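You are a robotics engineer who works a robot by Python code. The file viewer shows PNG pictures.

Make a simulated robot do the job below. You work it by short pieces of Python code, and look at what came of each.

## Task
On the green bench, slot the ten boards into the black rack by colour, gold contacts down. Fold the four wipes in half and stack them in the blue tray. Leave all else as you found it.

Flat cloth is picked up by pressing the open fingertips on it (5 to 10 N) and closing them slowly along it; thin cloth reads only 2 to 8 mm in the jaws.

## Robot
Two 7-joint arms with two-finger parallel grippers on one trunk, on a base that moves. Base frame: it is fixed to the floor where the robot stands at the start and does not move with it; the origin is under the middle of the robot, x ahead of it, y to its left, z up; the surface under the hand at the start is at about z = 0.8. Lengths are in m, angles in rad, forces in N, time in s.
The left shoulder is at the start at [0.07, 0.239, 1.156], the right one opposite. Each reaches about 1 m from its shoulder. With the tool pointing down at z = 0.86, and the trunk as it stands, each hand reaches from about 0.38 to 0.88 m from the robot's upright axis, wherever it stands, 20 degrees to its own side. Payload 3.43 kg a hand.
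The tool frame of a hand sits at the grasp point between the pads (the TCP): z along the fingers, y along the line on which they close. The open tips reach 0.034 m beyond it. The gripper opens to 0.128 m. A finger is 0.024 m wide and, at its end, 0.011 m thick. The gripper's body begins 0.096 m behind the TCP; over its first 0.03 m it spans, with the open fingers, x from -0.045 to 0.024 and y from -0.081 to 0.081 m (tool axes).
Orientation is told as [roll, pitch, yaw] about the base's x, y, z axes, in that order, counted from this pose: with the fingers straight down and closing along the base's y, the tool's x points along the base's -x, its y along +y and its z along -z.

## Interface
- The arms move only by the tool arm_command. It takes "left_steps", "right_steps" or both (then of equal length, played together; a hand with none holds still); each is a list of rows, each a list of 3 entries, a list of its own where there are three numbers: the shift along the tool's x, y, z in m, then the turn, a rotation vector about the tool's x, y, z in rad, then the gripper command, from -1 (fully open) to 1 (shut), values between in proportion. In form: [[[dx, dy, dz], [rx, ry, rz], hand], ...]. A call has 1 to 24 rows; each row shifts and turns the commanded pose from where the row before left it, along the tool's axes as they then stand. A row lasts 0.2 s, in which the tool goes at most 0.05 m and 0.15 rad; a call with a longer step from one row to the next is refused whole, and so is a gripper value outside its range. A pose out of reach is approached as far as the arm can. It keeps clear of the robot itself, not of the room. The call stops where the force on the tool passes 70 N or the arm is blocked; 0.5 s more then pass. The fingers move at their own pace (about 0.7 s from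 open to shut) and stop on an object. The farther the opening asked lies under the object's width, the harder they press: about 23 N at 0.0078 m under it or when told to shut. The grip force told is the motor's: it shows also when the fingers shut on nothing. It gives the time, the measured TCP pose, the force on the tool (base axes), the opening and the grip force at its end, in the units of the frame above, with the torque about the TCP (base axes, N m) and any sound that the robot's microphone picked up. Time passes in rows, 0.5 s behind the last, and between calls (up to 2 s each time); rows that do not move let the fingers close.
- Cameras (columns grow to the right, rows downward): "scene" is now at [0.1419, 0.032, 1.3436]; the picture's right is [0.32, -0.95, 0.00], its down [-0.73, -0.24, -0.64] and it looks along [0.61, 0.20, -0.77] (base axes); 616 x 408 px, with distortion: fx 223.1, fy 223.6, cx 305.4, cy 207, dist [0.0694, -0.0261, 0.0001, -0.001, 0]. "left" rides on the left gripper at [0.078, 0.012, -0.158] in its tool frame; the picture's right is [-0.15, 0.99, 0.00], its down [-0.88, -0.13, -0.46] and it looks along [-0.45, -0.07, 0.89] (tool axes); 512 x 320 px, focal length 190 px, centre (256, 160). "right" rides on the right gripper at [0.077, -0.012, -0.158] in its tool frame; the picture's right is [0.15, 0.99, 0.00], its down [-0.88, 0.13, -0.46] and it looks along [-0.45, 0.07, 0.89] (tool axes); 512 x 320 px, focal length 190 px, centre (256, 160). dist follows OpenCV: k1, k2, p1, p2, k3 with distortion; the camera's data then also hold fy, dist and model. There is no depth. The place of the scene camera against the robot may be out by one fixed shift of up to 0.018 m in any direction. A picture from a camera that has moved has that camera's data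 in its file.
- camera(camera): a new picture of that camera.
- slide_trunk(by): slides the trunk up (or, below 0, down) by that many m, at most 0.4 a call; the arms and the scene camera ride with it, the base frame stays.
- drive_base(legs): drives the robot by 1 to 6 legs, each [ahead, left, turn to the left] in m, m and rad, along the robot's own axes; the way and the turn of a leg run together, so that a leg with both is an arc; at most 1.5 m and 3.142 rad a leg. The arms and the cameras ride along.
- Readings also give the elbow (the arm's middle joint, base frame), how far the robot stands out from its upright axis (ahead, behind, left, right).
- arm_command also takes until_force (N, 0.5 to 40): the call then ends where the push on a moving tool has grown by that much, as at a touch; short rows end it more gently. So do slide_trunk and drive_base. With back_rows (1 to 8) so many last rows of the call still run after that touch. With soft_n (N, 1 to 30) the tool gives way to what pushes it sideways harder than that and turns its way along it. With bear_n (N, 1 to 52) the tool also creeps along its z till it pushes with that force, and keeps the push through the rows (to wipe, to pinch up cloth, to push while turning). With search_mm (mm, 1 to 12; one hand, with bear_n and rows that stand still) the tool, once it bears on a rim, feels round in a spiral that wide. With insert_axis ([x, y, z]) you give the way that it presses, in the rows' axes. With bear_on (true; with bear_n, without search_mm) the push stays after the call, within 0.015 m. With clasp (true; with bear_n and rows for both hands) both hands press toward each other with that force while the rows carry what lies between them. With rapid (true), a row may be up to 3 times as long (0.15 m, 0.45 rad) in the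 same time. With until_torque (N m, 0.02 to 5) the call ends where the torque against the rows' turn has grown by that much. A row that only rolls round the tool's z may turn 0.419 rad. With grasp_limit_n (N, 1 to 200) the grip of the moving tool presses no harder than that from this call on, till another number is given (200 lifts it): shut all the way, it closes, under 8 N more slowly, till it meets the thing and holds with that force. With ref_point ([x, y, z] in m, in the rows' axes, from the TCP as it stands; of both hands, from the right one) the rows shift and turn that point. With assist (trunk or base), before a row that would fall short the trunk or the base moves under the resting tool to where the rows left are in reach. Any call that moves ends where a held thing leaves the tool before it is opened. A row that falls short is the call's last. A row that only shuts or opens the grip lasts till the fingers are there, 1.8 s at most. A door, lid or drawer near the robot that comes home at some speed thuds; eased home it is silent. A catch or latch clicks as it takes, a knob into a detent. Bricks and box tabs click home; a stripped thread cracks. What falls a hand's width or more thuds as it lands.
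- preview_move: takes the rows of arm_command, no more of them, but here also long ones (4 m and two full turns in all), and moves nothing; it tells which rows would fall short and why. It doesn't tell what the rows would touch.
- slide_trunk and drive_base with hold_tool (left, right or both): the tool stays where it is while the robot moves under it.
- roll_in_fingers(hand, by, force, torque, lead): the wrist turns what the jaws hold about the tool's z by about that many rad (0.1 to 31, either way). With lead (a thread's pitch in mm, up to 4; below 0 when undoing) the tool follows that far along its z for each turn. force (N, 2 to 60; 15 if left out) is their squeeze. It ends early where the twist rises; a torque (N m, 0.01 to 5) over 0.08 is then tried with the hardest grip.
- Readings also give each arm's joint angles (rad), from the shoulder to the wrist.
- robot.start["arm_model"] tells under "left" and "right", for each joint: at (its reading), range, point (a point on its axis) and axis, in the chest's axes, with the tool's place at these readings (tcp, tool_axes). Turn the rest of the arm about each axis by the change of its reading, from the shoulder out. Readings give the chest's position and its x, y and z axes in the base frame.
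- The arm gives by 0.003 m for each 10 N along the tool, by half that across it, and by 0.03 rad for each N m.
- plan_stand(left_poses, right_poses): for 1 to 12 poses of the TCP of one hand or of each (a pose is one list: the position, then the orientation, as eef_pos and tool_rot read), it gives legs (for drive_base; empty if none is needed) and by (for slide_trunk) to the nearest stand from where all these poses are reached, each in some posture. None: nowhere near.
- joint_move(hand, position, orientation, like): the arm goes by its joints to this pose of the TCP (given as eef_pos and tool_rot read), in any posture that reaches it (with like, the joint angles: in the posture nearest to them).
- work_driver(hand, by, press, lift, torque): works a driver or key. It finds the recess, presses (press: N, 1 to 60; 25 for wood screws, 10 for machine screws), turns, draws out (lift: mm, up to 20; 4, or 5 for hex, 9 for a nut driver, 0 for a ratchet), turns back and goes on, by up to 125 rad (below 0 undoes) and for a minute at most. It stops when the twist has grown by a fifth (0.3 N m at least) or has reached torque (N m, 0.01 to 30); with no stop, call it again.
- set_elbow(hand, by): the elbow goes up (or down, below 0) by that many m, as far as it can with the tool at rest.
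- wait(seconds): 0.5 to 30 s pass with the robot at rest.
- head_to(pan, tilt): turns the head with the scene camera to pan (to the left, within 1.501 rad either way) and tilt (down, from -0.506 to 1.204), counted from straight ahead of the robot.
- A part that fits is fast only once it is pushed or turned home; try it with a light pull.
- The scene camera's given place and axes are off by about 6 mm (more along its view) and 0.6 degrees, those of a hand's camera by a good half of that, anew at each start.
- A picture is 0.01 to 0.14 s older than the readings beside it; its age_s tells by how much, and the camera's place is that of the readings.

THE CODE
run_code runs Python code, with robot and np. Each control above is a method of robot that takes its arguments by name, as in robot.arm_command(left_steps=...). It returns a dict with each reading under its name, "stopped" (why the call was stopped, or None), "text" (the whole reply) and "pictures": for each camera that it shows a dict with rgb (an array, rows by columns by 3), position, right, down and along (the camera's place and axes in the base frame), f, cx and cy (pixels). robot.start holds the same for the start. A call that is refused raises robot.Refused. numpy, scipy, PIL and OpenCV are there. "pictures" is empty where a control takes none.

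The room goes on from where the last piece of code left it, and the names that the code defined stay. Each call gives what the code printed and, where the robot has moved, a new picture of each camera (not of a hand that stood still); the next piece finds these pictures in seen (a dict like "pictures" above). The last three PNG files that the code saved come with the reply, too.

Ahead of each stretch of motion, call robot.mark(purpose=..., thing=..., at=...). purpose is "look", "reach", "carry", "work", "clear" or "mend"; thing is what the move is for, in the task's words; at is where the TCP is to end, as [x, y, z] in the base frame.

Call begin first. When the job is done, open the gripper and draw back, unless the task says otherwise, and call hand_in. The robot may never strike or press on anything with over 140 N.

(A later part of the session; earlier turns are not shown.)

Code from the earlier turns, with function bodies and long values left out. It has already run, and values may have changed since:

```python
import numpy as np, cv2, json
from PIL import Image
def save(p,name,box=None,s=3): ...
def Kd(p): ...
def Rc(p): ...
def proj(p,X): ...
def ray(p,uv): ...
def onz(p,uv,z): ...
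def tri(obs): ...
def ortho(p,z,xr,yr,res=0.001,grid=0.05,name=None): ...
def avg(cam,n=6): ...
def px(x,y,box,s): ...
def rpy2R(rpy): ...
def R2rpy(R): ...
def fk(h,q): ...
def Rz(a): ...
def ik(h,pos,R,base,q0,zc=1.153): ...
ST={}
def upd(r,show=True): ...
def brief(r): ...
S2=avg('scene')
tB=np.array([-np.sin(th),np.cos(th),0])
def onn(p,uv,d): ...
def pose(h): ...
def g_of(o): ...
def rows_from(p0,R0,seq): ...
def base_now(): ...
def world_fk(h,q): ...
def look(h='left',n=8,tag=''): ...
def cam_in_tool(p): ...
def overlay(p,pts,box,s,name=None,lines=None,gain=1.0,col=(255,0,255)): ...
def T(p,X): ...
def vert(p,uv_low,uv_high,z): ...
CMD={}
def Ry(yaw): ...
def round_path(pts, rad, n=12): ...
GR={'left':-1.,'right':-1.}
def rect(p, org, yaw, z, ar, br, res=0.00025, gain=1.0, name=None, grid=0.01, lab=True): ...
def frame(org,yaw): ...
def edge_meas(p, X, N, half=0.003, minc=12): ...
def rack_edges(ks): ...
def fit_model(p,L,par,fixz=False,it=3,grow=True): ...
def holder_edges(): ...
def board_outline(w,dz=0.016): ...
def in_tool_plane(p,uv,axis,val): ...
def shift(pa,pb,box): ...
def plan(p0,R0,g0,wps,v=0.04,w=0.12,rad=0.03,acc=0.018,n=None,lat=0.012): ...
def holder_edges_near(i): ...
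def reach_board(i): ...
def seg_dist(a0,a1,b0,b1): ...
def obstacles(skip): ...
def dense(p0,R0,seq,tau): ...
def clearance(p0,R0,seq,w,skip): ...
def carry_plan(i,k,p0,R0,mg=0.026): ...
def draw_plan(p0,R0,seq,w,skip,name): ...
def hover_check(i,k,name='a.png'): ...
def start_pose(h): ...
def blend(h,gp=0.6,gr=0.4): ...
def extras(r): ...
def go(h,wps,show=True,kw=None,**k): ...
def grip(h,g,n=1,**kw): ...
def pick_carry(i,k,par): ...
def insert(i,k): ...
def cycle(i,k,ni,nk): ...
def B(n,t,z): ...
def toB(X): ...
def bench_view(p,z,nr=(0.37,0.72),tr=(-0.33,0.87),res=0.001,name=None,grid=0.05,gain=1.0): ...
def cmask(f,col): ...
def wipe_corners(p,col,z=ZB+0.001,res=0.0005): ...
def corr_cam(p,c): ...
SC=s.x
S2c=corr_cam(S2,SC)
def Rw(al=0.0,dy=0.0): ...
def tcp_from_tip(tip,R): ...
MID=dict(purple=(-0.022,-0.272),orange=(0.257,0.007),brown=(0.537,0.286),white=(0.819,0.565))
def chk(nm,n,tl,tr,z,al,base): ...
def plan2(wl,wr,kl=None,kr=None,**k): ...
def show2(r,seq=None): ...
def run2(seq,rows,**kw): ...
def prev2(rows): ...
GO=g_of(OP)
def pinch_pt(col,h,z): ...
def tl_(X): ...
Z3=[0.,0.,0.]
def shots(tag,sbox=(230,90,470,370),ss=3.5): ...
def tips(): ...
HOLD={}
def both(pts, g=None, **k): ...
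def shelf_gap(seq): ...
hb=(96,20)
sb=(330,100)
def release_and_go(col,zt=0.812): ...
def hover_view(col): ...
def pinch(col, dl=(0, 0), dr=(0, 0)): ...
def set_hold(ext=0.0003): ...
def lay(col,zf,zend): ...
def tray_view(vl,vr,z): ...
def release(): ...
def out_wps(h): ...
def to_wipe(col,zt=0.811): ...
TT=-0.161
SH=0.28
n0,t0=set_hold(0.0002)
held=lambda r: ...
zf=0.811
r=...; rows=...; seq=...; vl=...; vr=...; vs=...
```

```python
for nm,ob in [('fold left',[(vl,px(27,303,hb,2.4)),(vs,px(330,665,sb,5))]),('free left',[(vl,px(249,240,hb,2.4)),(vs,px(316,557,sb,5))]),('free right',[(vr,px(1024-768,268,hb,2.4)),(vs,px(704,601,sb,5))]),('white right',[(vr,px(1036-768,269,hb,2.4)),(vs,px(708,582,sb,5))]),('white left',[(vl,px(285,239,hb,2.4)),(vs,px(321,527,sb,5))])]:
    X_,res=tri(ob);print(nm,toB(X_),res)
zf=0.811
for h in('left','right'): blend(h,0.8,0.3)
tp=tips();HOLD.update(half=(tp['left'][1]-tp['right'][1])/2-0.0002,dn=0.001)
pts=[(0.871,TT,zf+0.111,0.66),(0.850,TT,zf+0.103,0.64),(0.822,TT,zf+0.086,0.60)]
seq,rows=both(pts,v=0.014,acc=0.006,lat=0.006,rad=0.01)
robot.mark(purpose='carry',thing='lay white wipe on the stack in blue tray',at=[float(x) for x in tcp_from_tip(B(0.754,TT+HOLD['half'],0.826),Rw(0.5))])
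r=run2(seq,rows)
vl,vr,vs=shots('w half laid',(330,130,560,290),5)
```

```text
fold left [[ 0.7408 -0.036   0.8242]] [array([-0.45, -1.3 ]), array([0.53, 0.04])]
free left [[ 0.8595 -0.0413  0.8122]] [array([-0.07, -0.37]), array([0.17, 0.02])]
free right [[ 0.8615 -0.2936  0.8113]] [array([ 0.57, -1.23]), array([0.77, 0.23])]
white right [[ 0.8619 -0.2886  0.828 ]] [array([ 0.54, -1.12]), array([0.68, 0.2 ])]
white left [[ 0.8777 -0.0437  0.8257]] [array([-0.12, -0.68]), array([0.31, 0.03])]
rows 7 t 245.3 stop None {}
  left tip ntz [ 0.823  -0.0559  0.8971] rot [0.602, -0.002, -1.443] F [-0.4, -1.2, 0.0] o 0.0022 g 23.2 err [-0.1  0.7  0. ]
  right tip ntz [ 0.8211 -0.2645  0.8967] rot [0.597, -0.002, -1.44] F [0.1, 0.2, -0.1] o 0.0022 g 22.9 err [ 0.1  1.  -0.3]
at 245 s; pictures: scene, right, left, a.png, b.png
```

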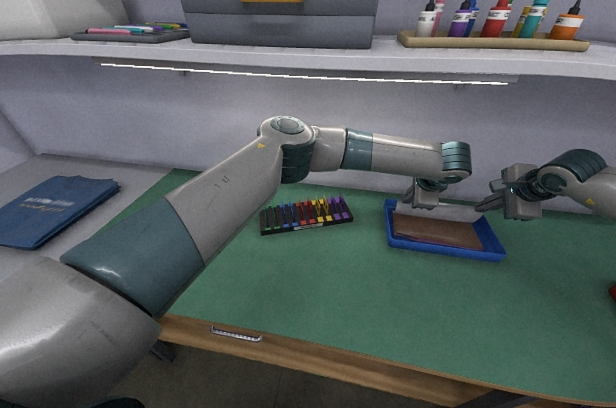

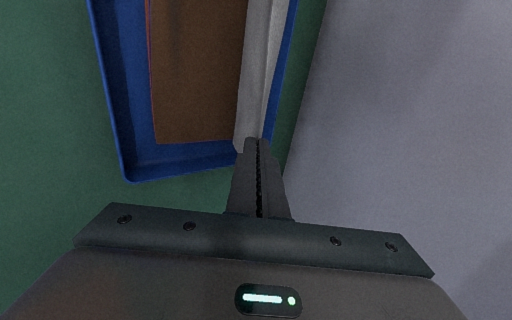

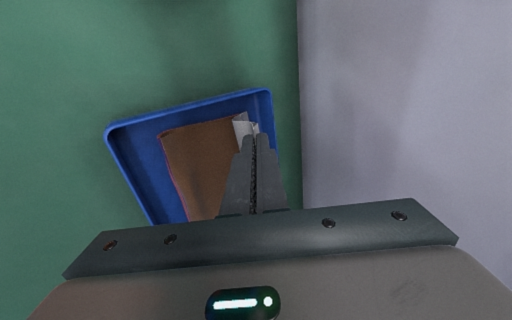

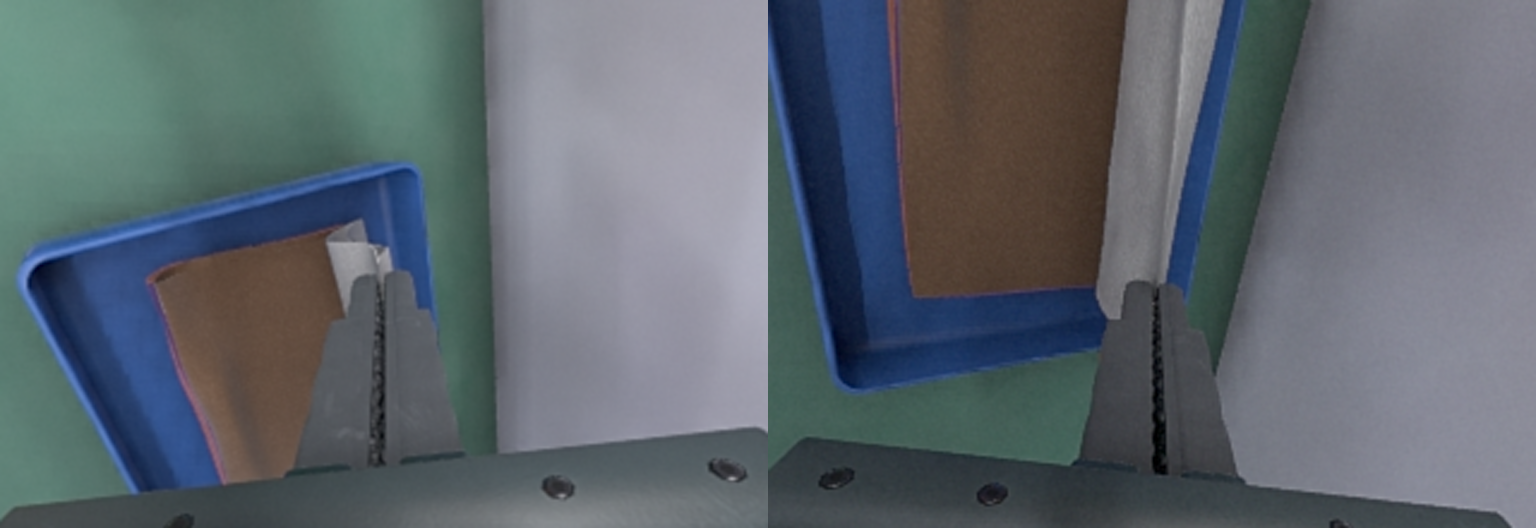

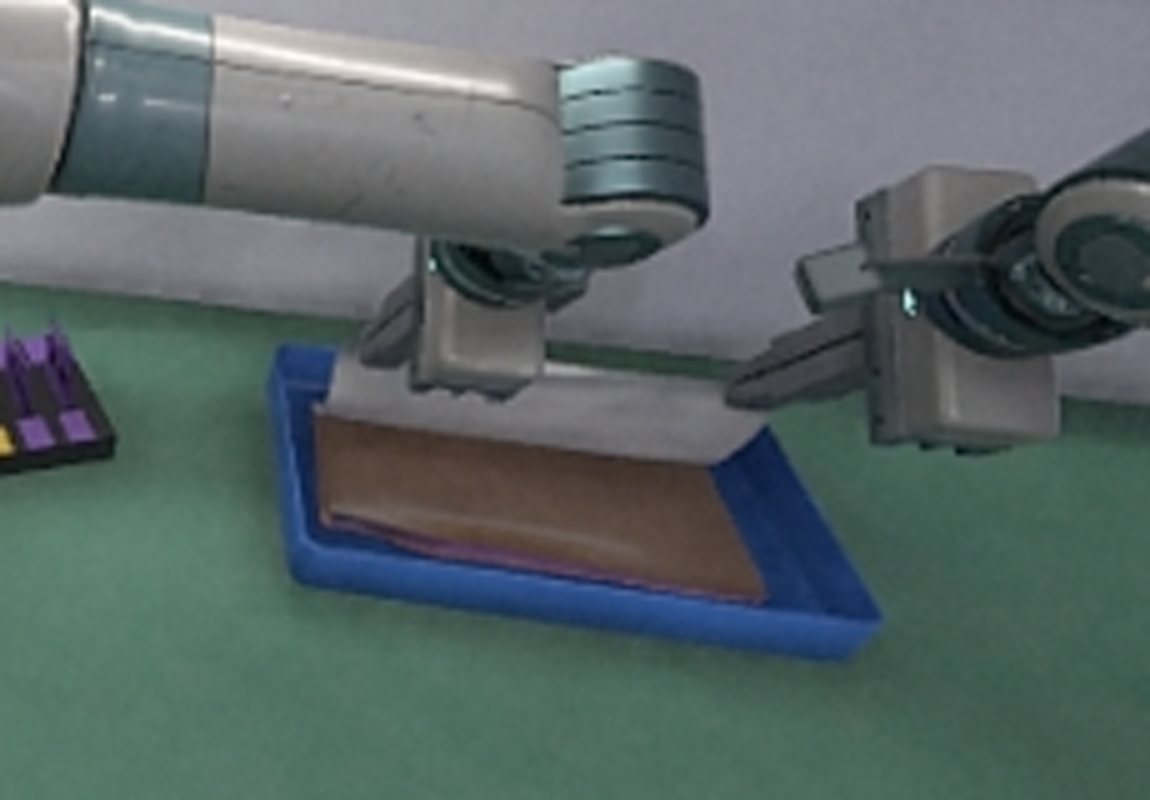

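```python
zend=0.827
pts=[(0.788,TT,zf+0.057,0.56),(0.763,TT,zend+0.015,0.52),(0.754,TT,zend,0.50)]
seq,rows=both(pts,v=0.014,acc=0.006,lat=0.006,rad=0.012)
r=run2(seq,rows)
vl,vr,vs=shots('w laid',(330,130,560,290),5);tray_view(vl,vr,0.815)
```

```text
rows 8 t 247.3 stop None {}
  left tip ntz [ 0.7549 -0.0563  0.8268] rot [0.503, -0.002, -1.445] F [-0.4, -1.3, 0.2] o 0.0022 g 23.4 err [-0.3  0.3 -0.2]
  right tip ntz [ 0.7528 -0.2649  0.827 ] rot [0.499, 0.003, -1.443] F [-0.3, 0.4, -0.3] o 0.0022 g 23.0 err [-0.3  0.5  0.1]
at 247 s; pictures: scene, right, left, a.png, b.png, c.png
```

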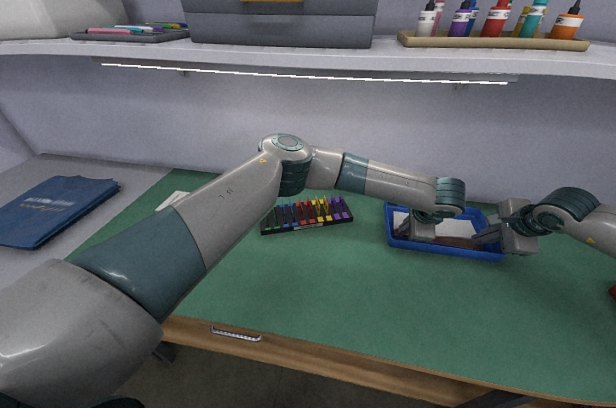

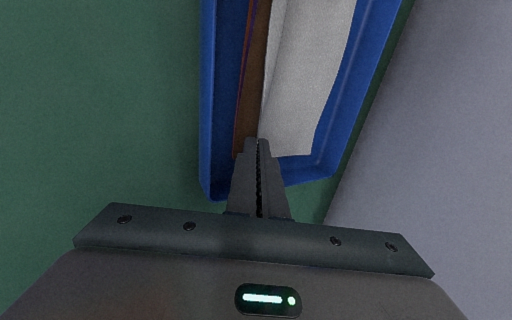

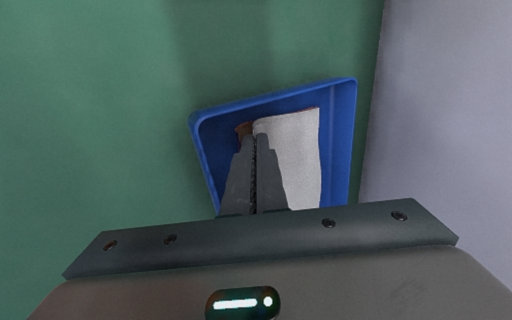

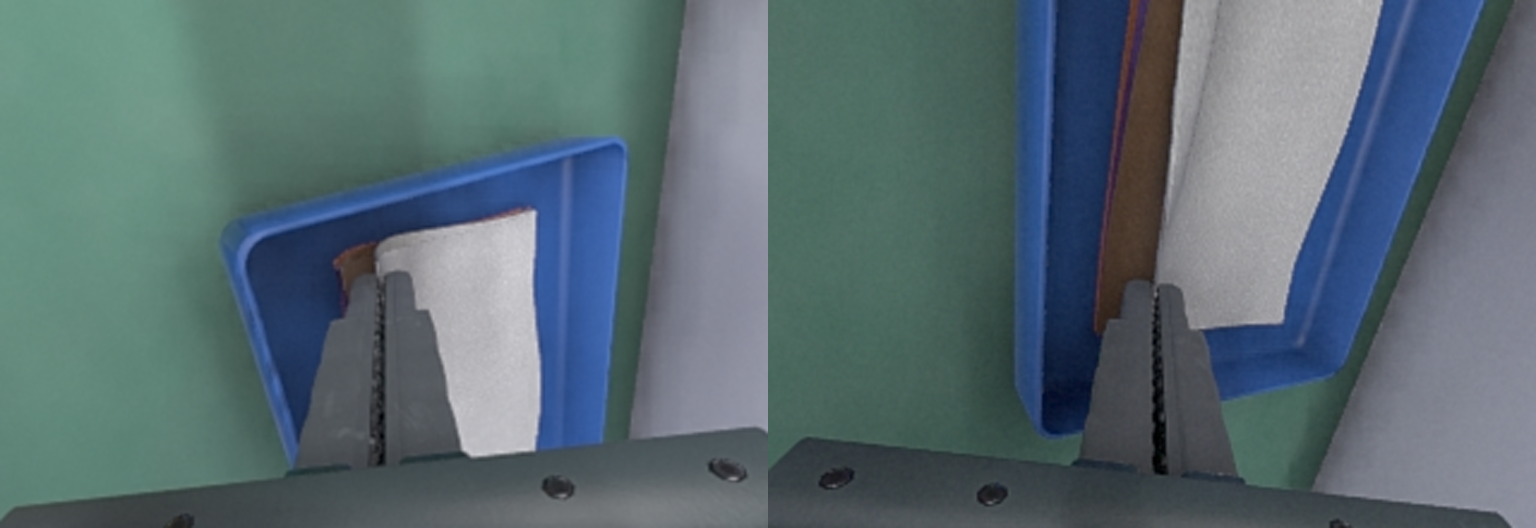

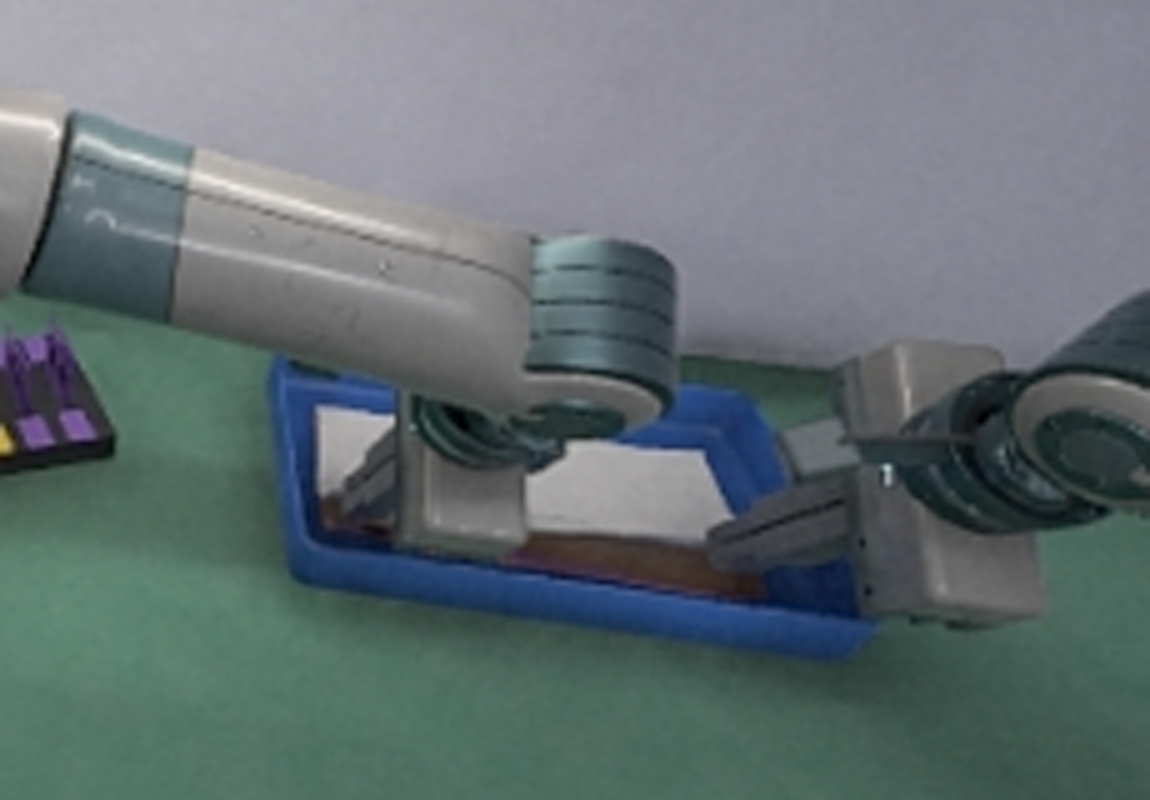

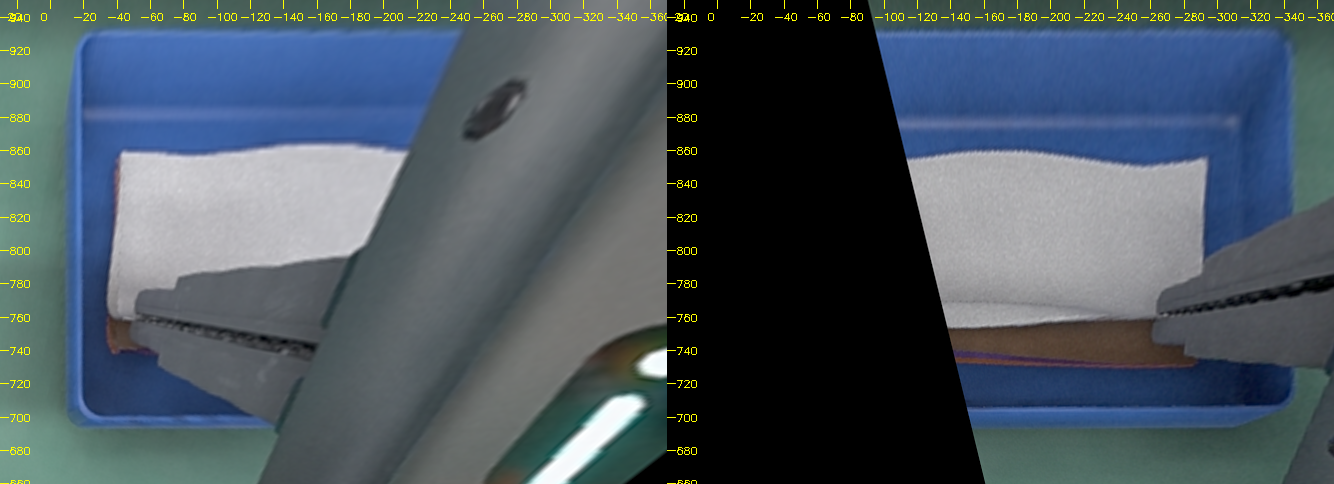

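```python
if release():
    W={}
    for h,t in(('left',0.02),('right',-0.27)):
        W[h]=out_wps(h)+[(tcp_from_tip(B(0.53,t,0.95),Rw(0.15)),Rw(0.15),-1.0)]
    seq,rows=plan2(W['left'],W['right'],v=0.04,rad=[0,0.008,0.025,0],acc=0.014)
    robot.mark(purpose='clear',thing='wipes in blue tray',at=[float(x) for x in seq['left'][-1][0]])
    r=run2(seq,rows)
vl=look('left',8,'end');vr=look('right',8,'end');vs=corr_cam(look('scene',8,'end'),SC)
tray_view(vl,vr,0.816)
_=overlay(vr,None,(300,60,500,230),6,'a.png',gain=1.4)
_=overlay(vs,None,(140,160,530,290),3.9,'b.png',gain=1.2)
```

```text
t 247.9 stop None {'left_mean force': [-0.23, -1.14, 0.04], 'right_mean force': [-0.02, 0.22, -0.58]}
  left tip ntz [ 0.7546 -0.0565  0.8267] rot [0.503, 0.0, -1.445] F [0.3, -1.2, 0.1] o 0.014 g 0.0 
  right tip ntz [ 0.7532 -0.2651  0.8266] rot [0.497, 0.003, -1.443] F [-0.1, 0.4, -0.7] o 0.014 g 0.1 
rows 12 t 250.8 stop None {}
  left tip ntz [0.5296 0.0205 0.9504] rot [0.148, 0.002, -1.443] F [-0.2, -1.0, 0.4] o 0.1282 g 0.1 err [-0.4  0.4  0.4]
  right tip ntz [ 0.5299 -0.2695  0.9501] rot [0.152, 0.0, -1.443] F [0.2, -0.8, -1.3] o 0.1282 g 0.1 err [-0.2  0.5  0.1]
at 251 s; pictures: scene, right, left, c.png, a.png, b.png
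```

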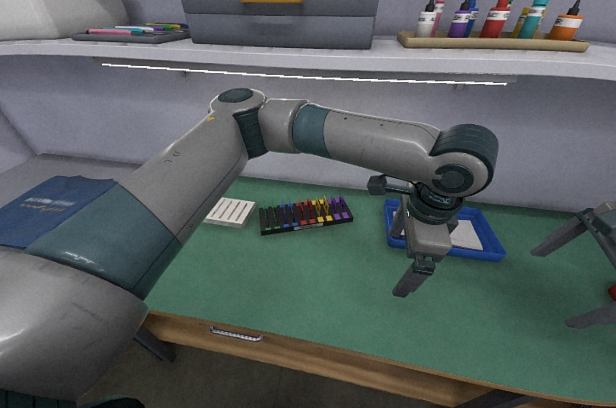

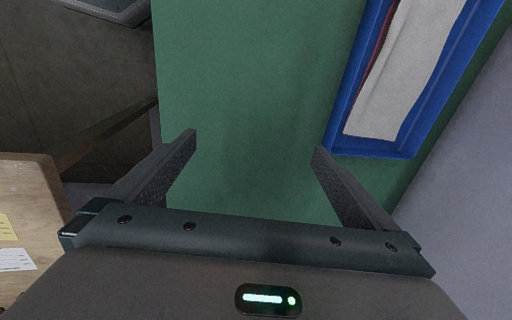

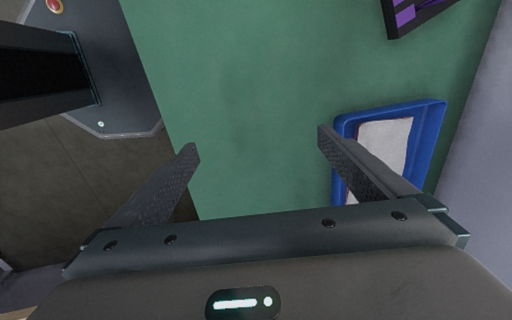

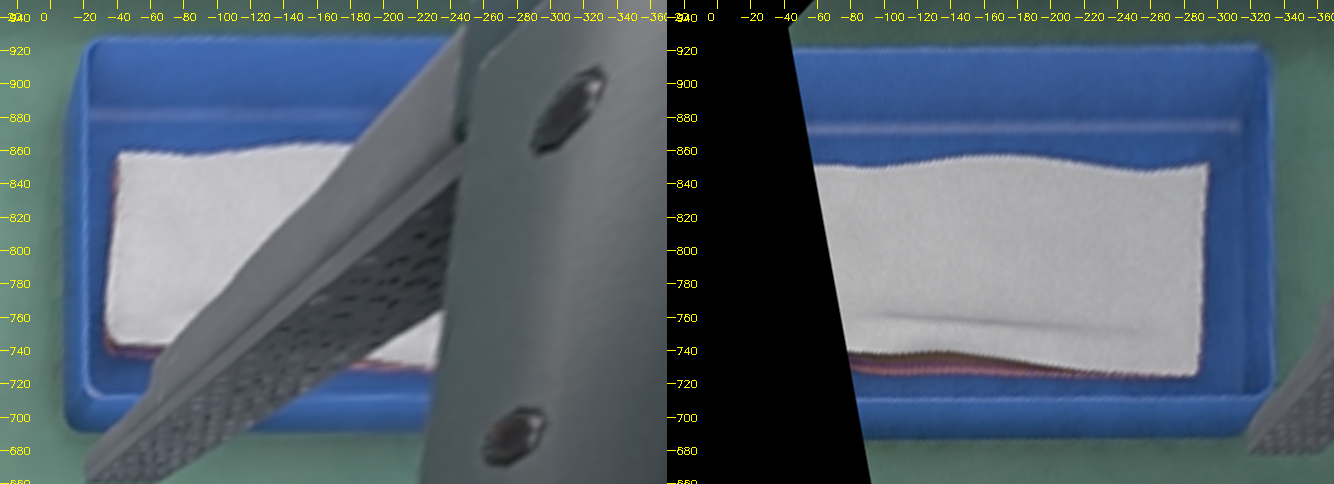

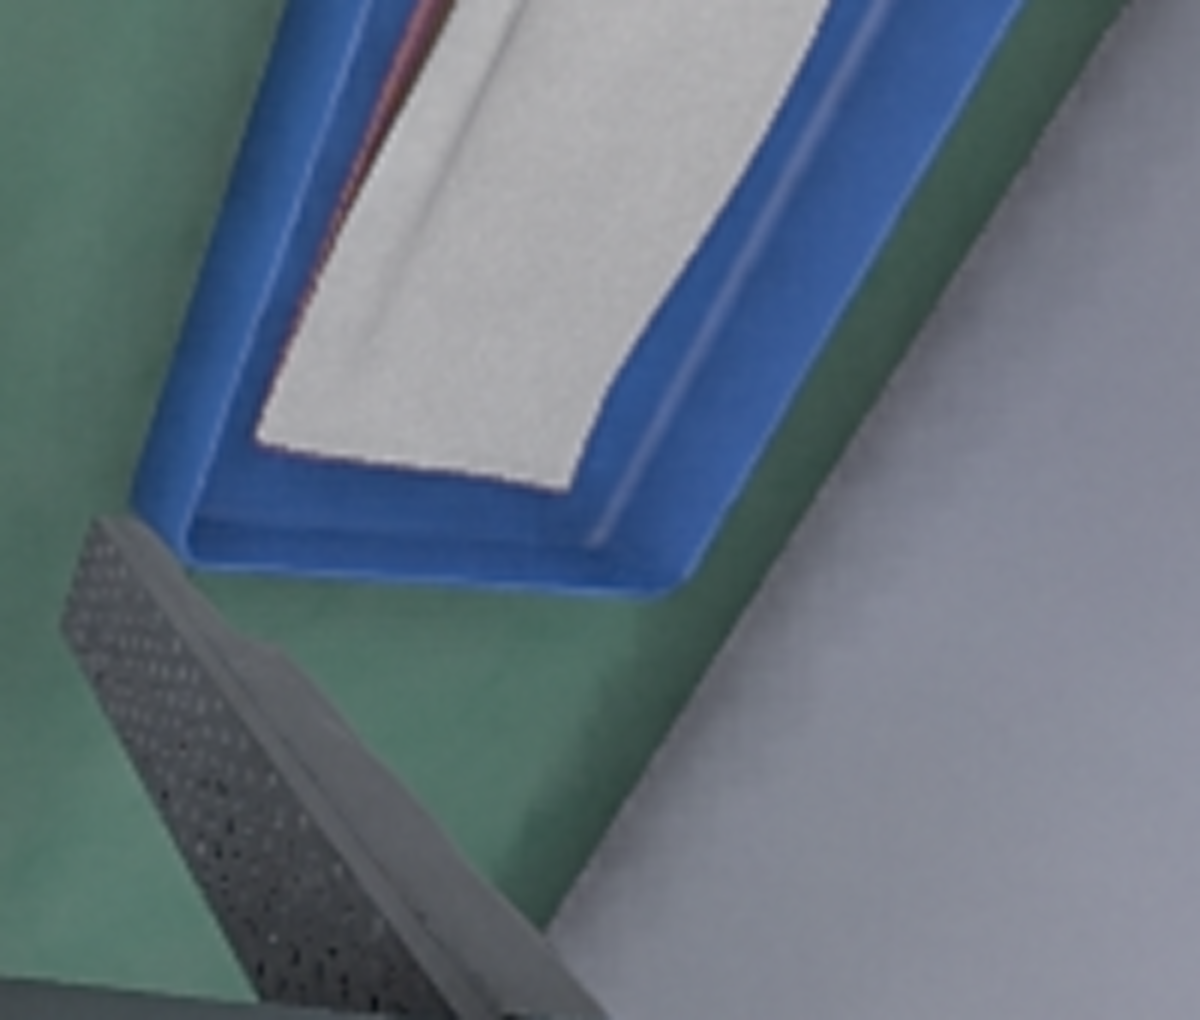

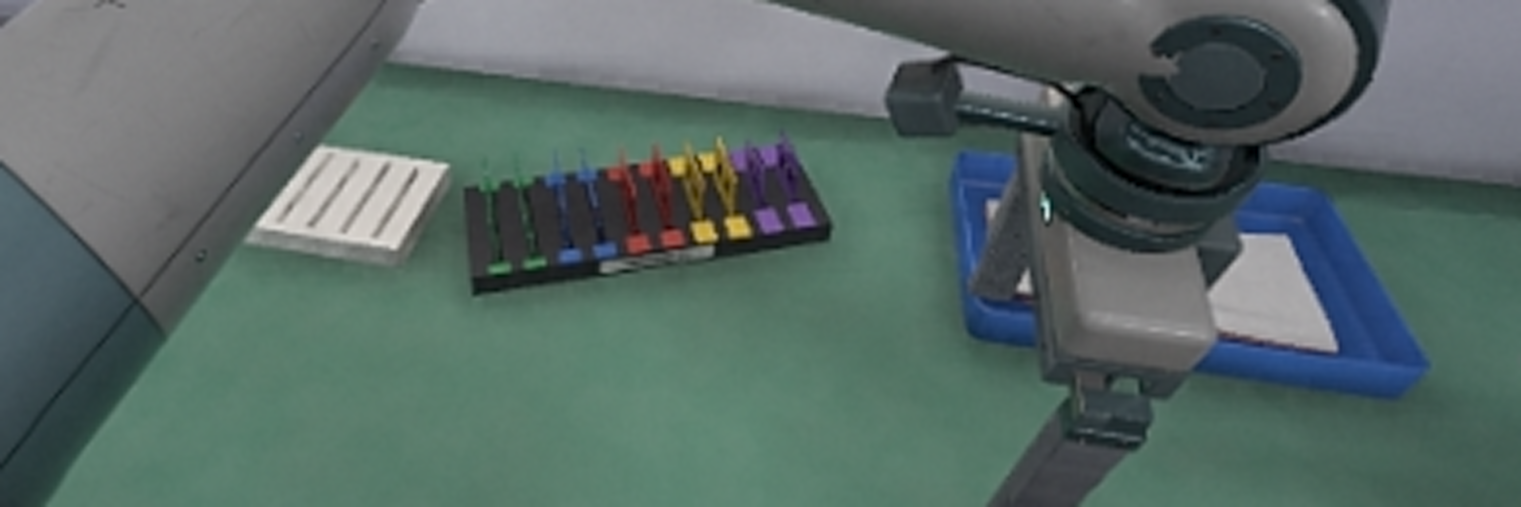

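```python
a=bench_view(S2c,0.82,(0.62,0.97),(-0.40,0.85),0.00085,grid=0.1)[0];b=bench_view(vs,0.82,(0.62,0.97),(-0.40,0.85),0.00085,grid=0.1)[0]
Image.fromarray(np.vstack([a,b])).save('a.png')
save(np.vstack([S2['rgb'][:100],vs['rgb'][:100]]),'b.png',s=2.5)
print(ST['left_elbow'],ST['right_elbow'],ST['left_contact_force'],ST['right_contact_force'])
```

```text
[0.535, 0.418, 1.205] [0.304, -0.462, 1.164] [-0.2, -1.0, 0.4] [0.2, -0.8, -1.3]
at 251 s; pictures: a.png, b.png
```

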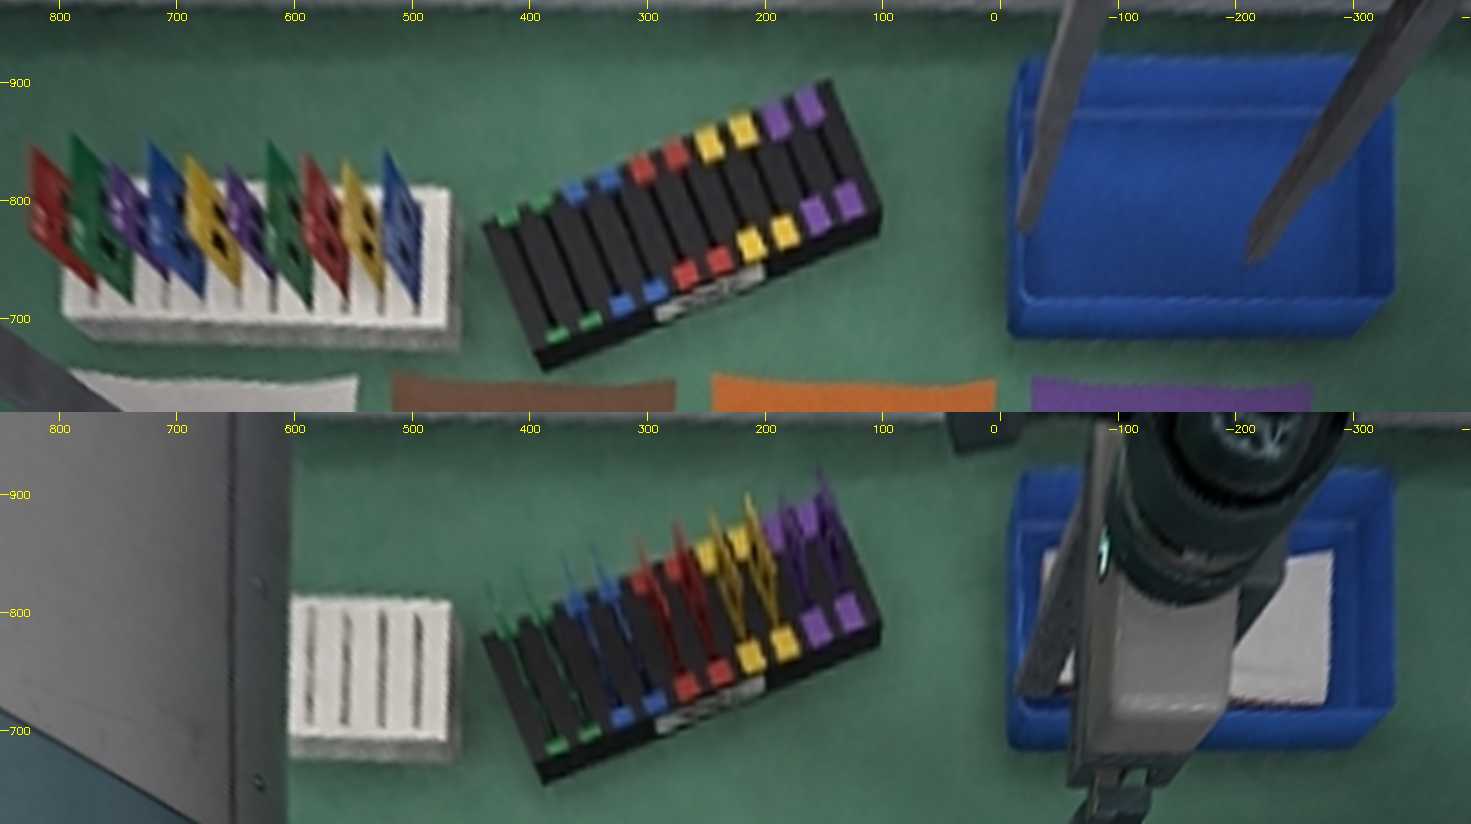

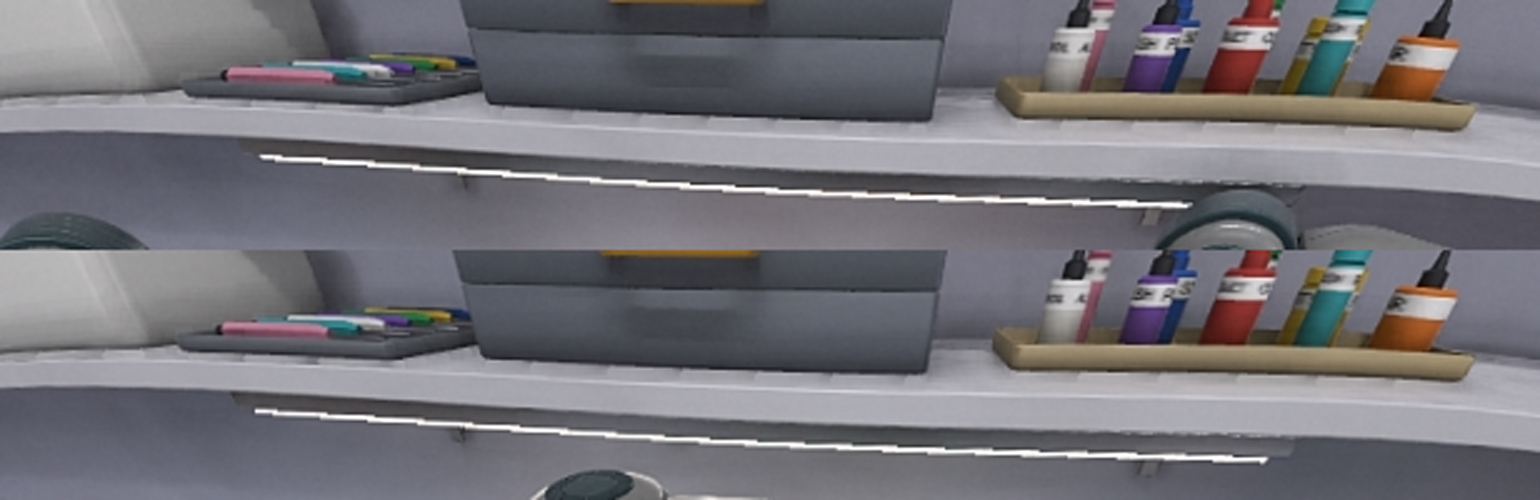

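Request:
hand_in()

```text
Handed in.
```

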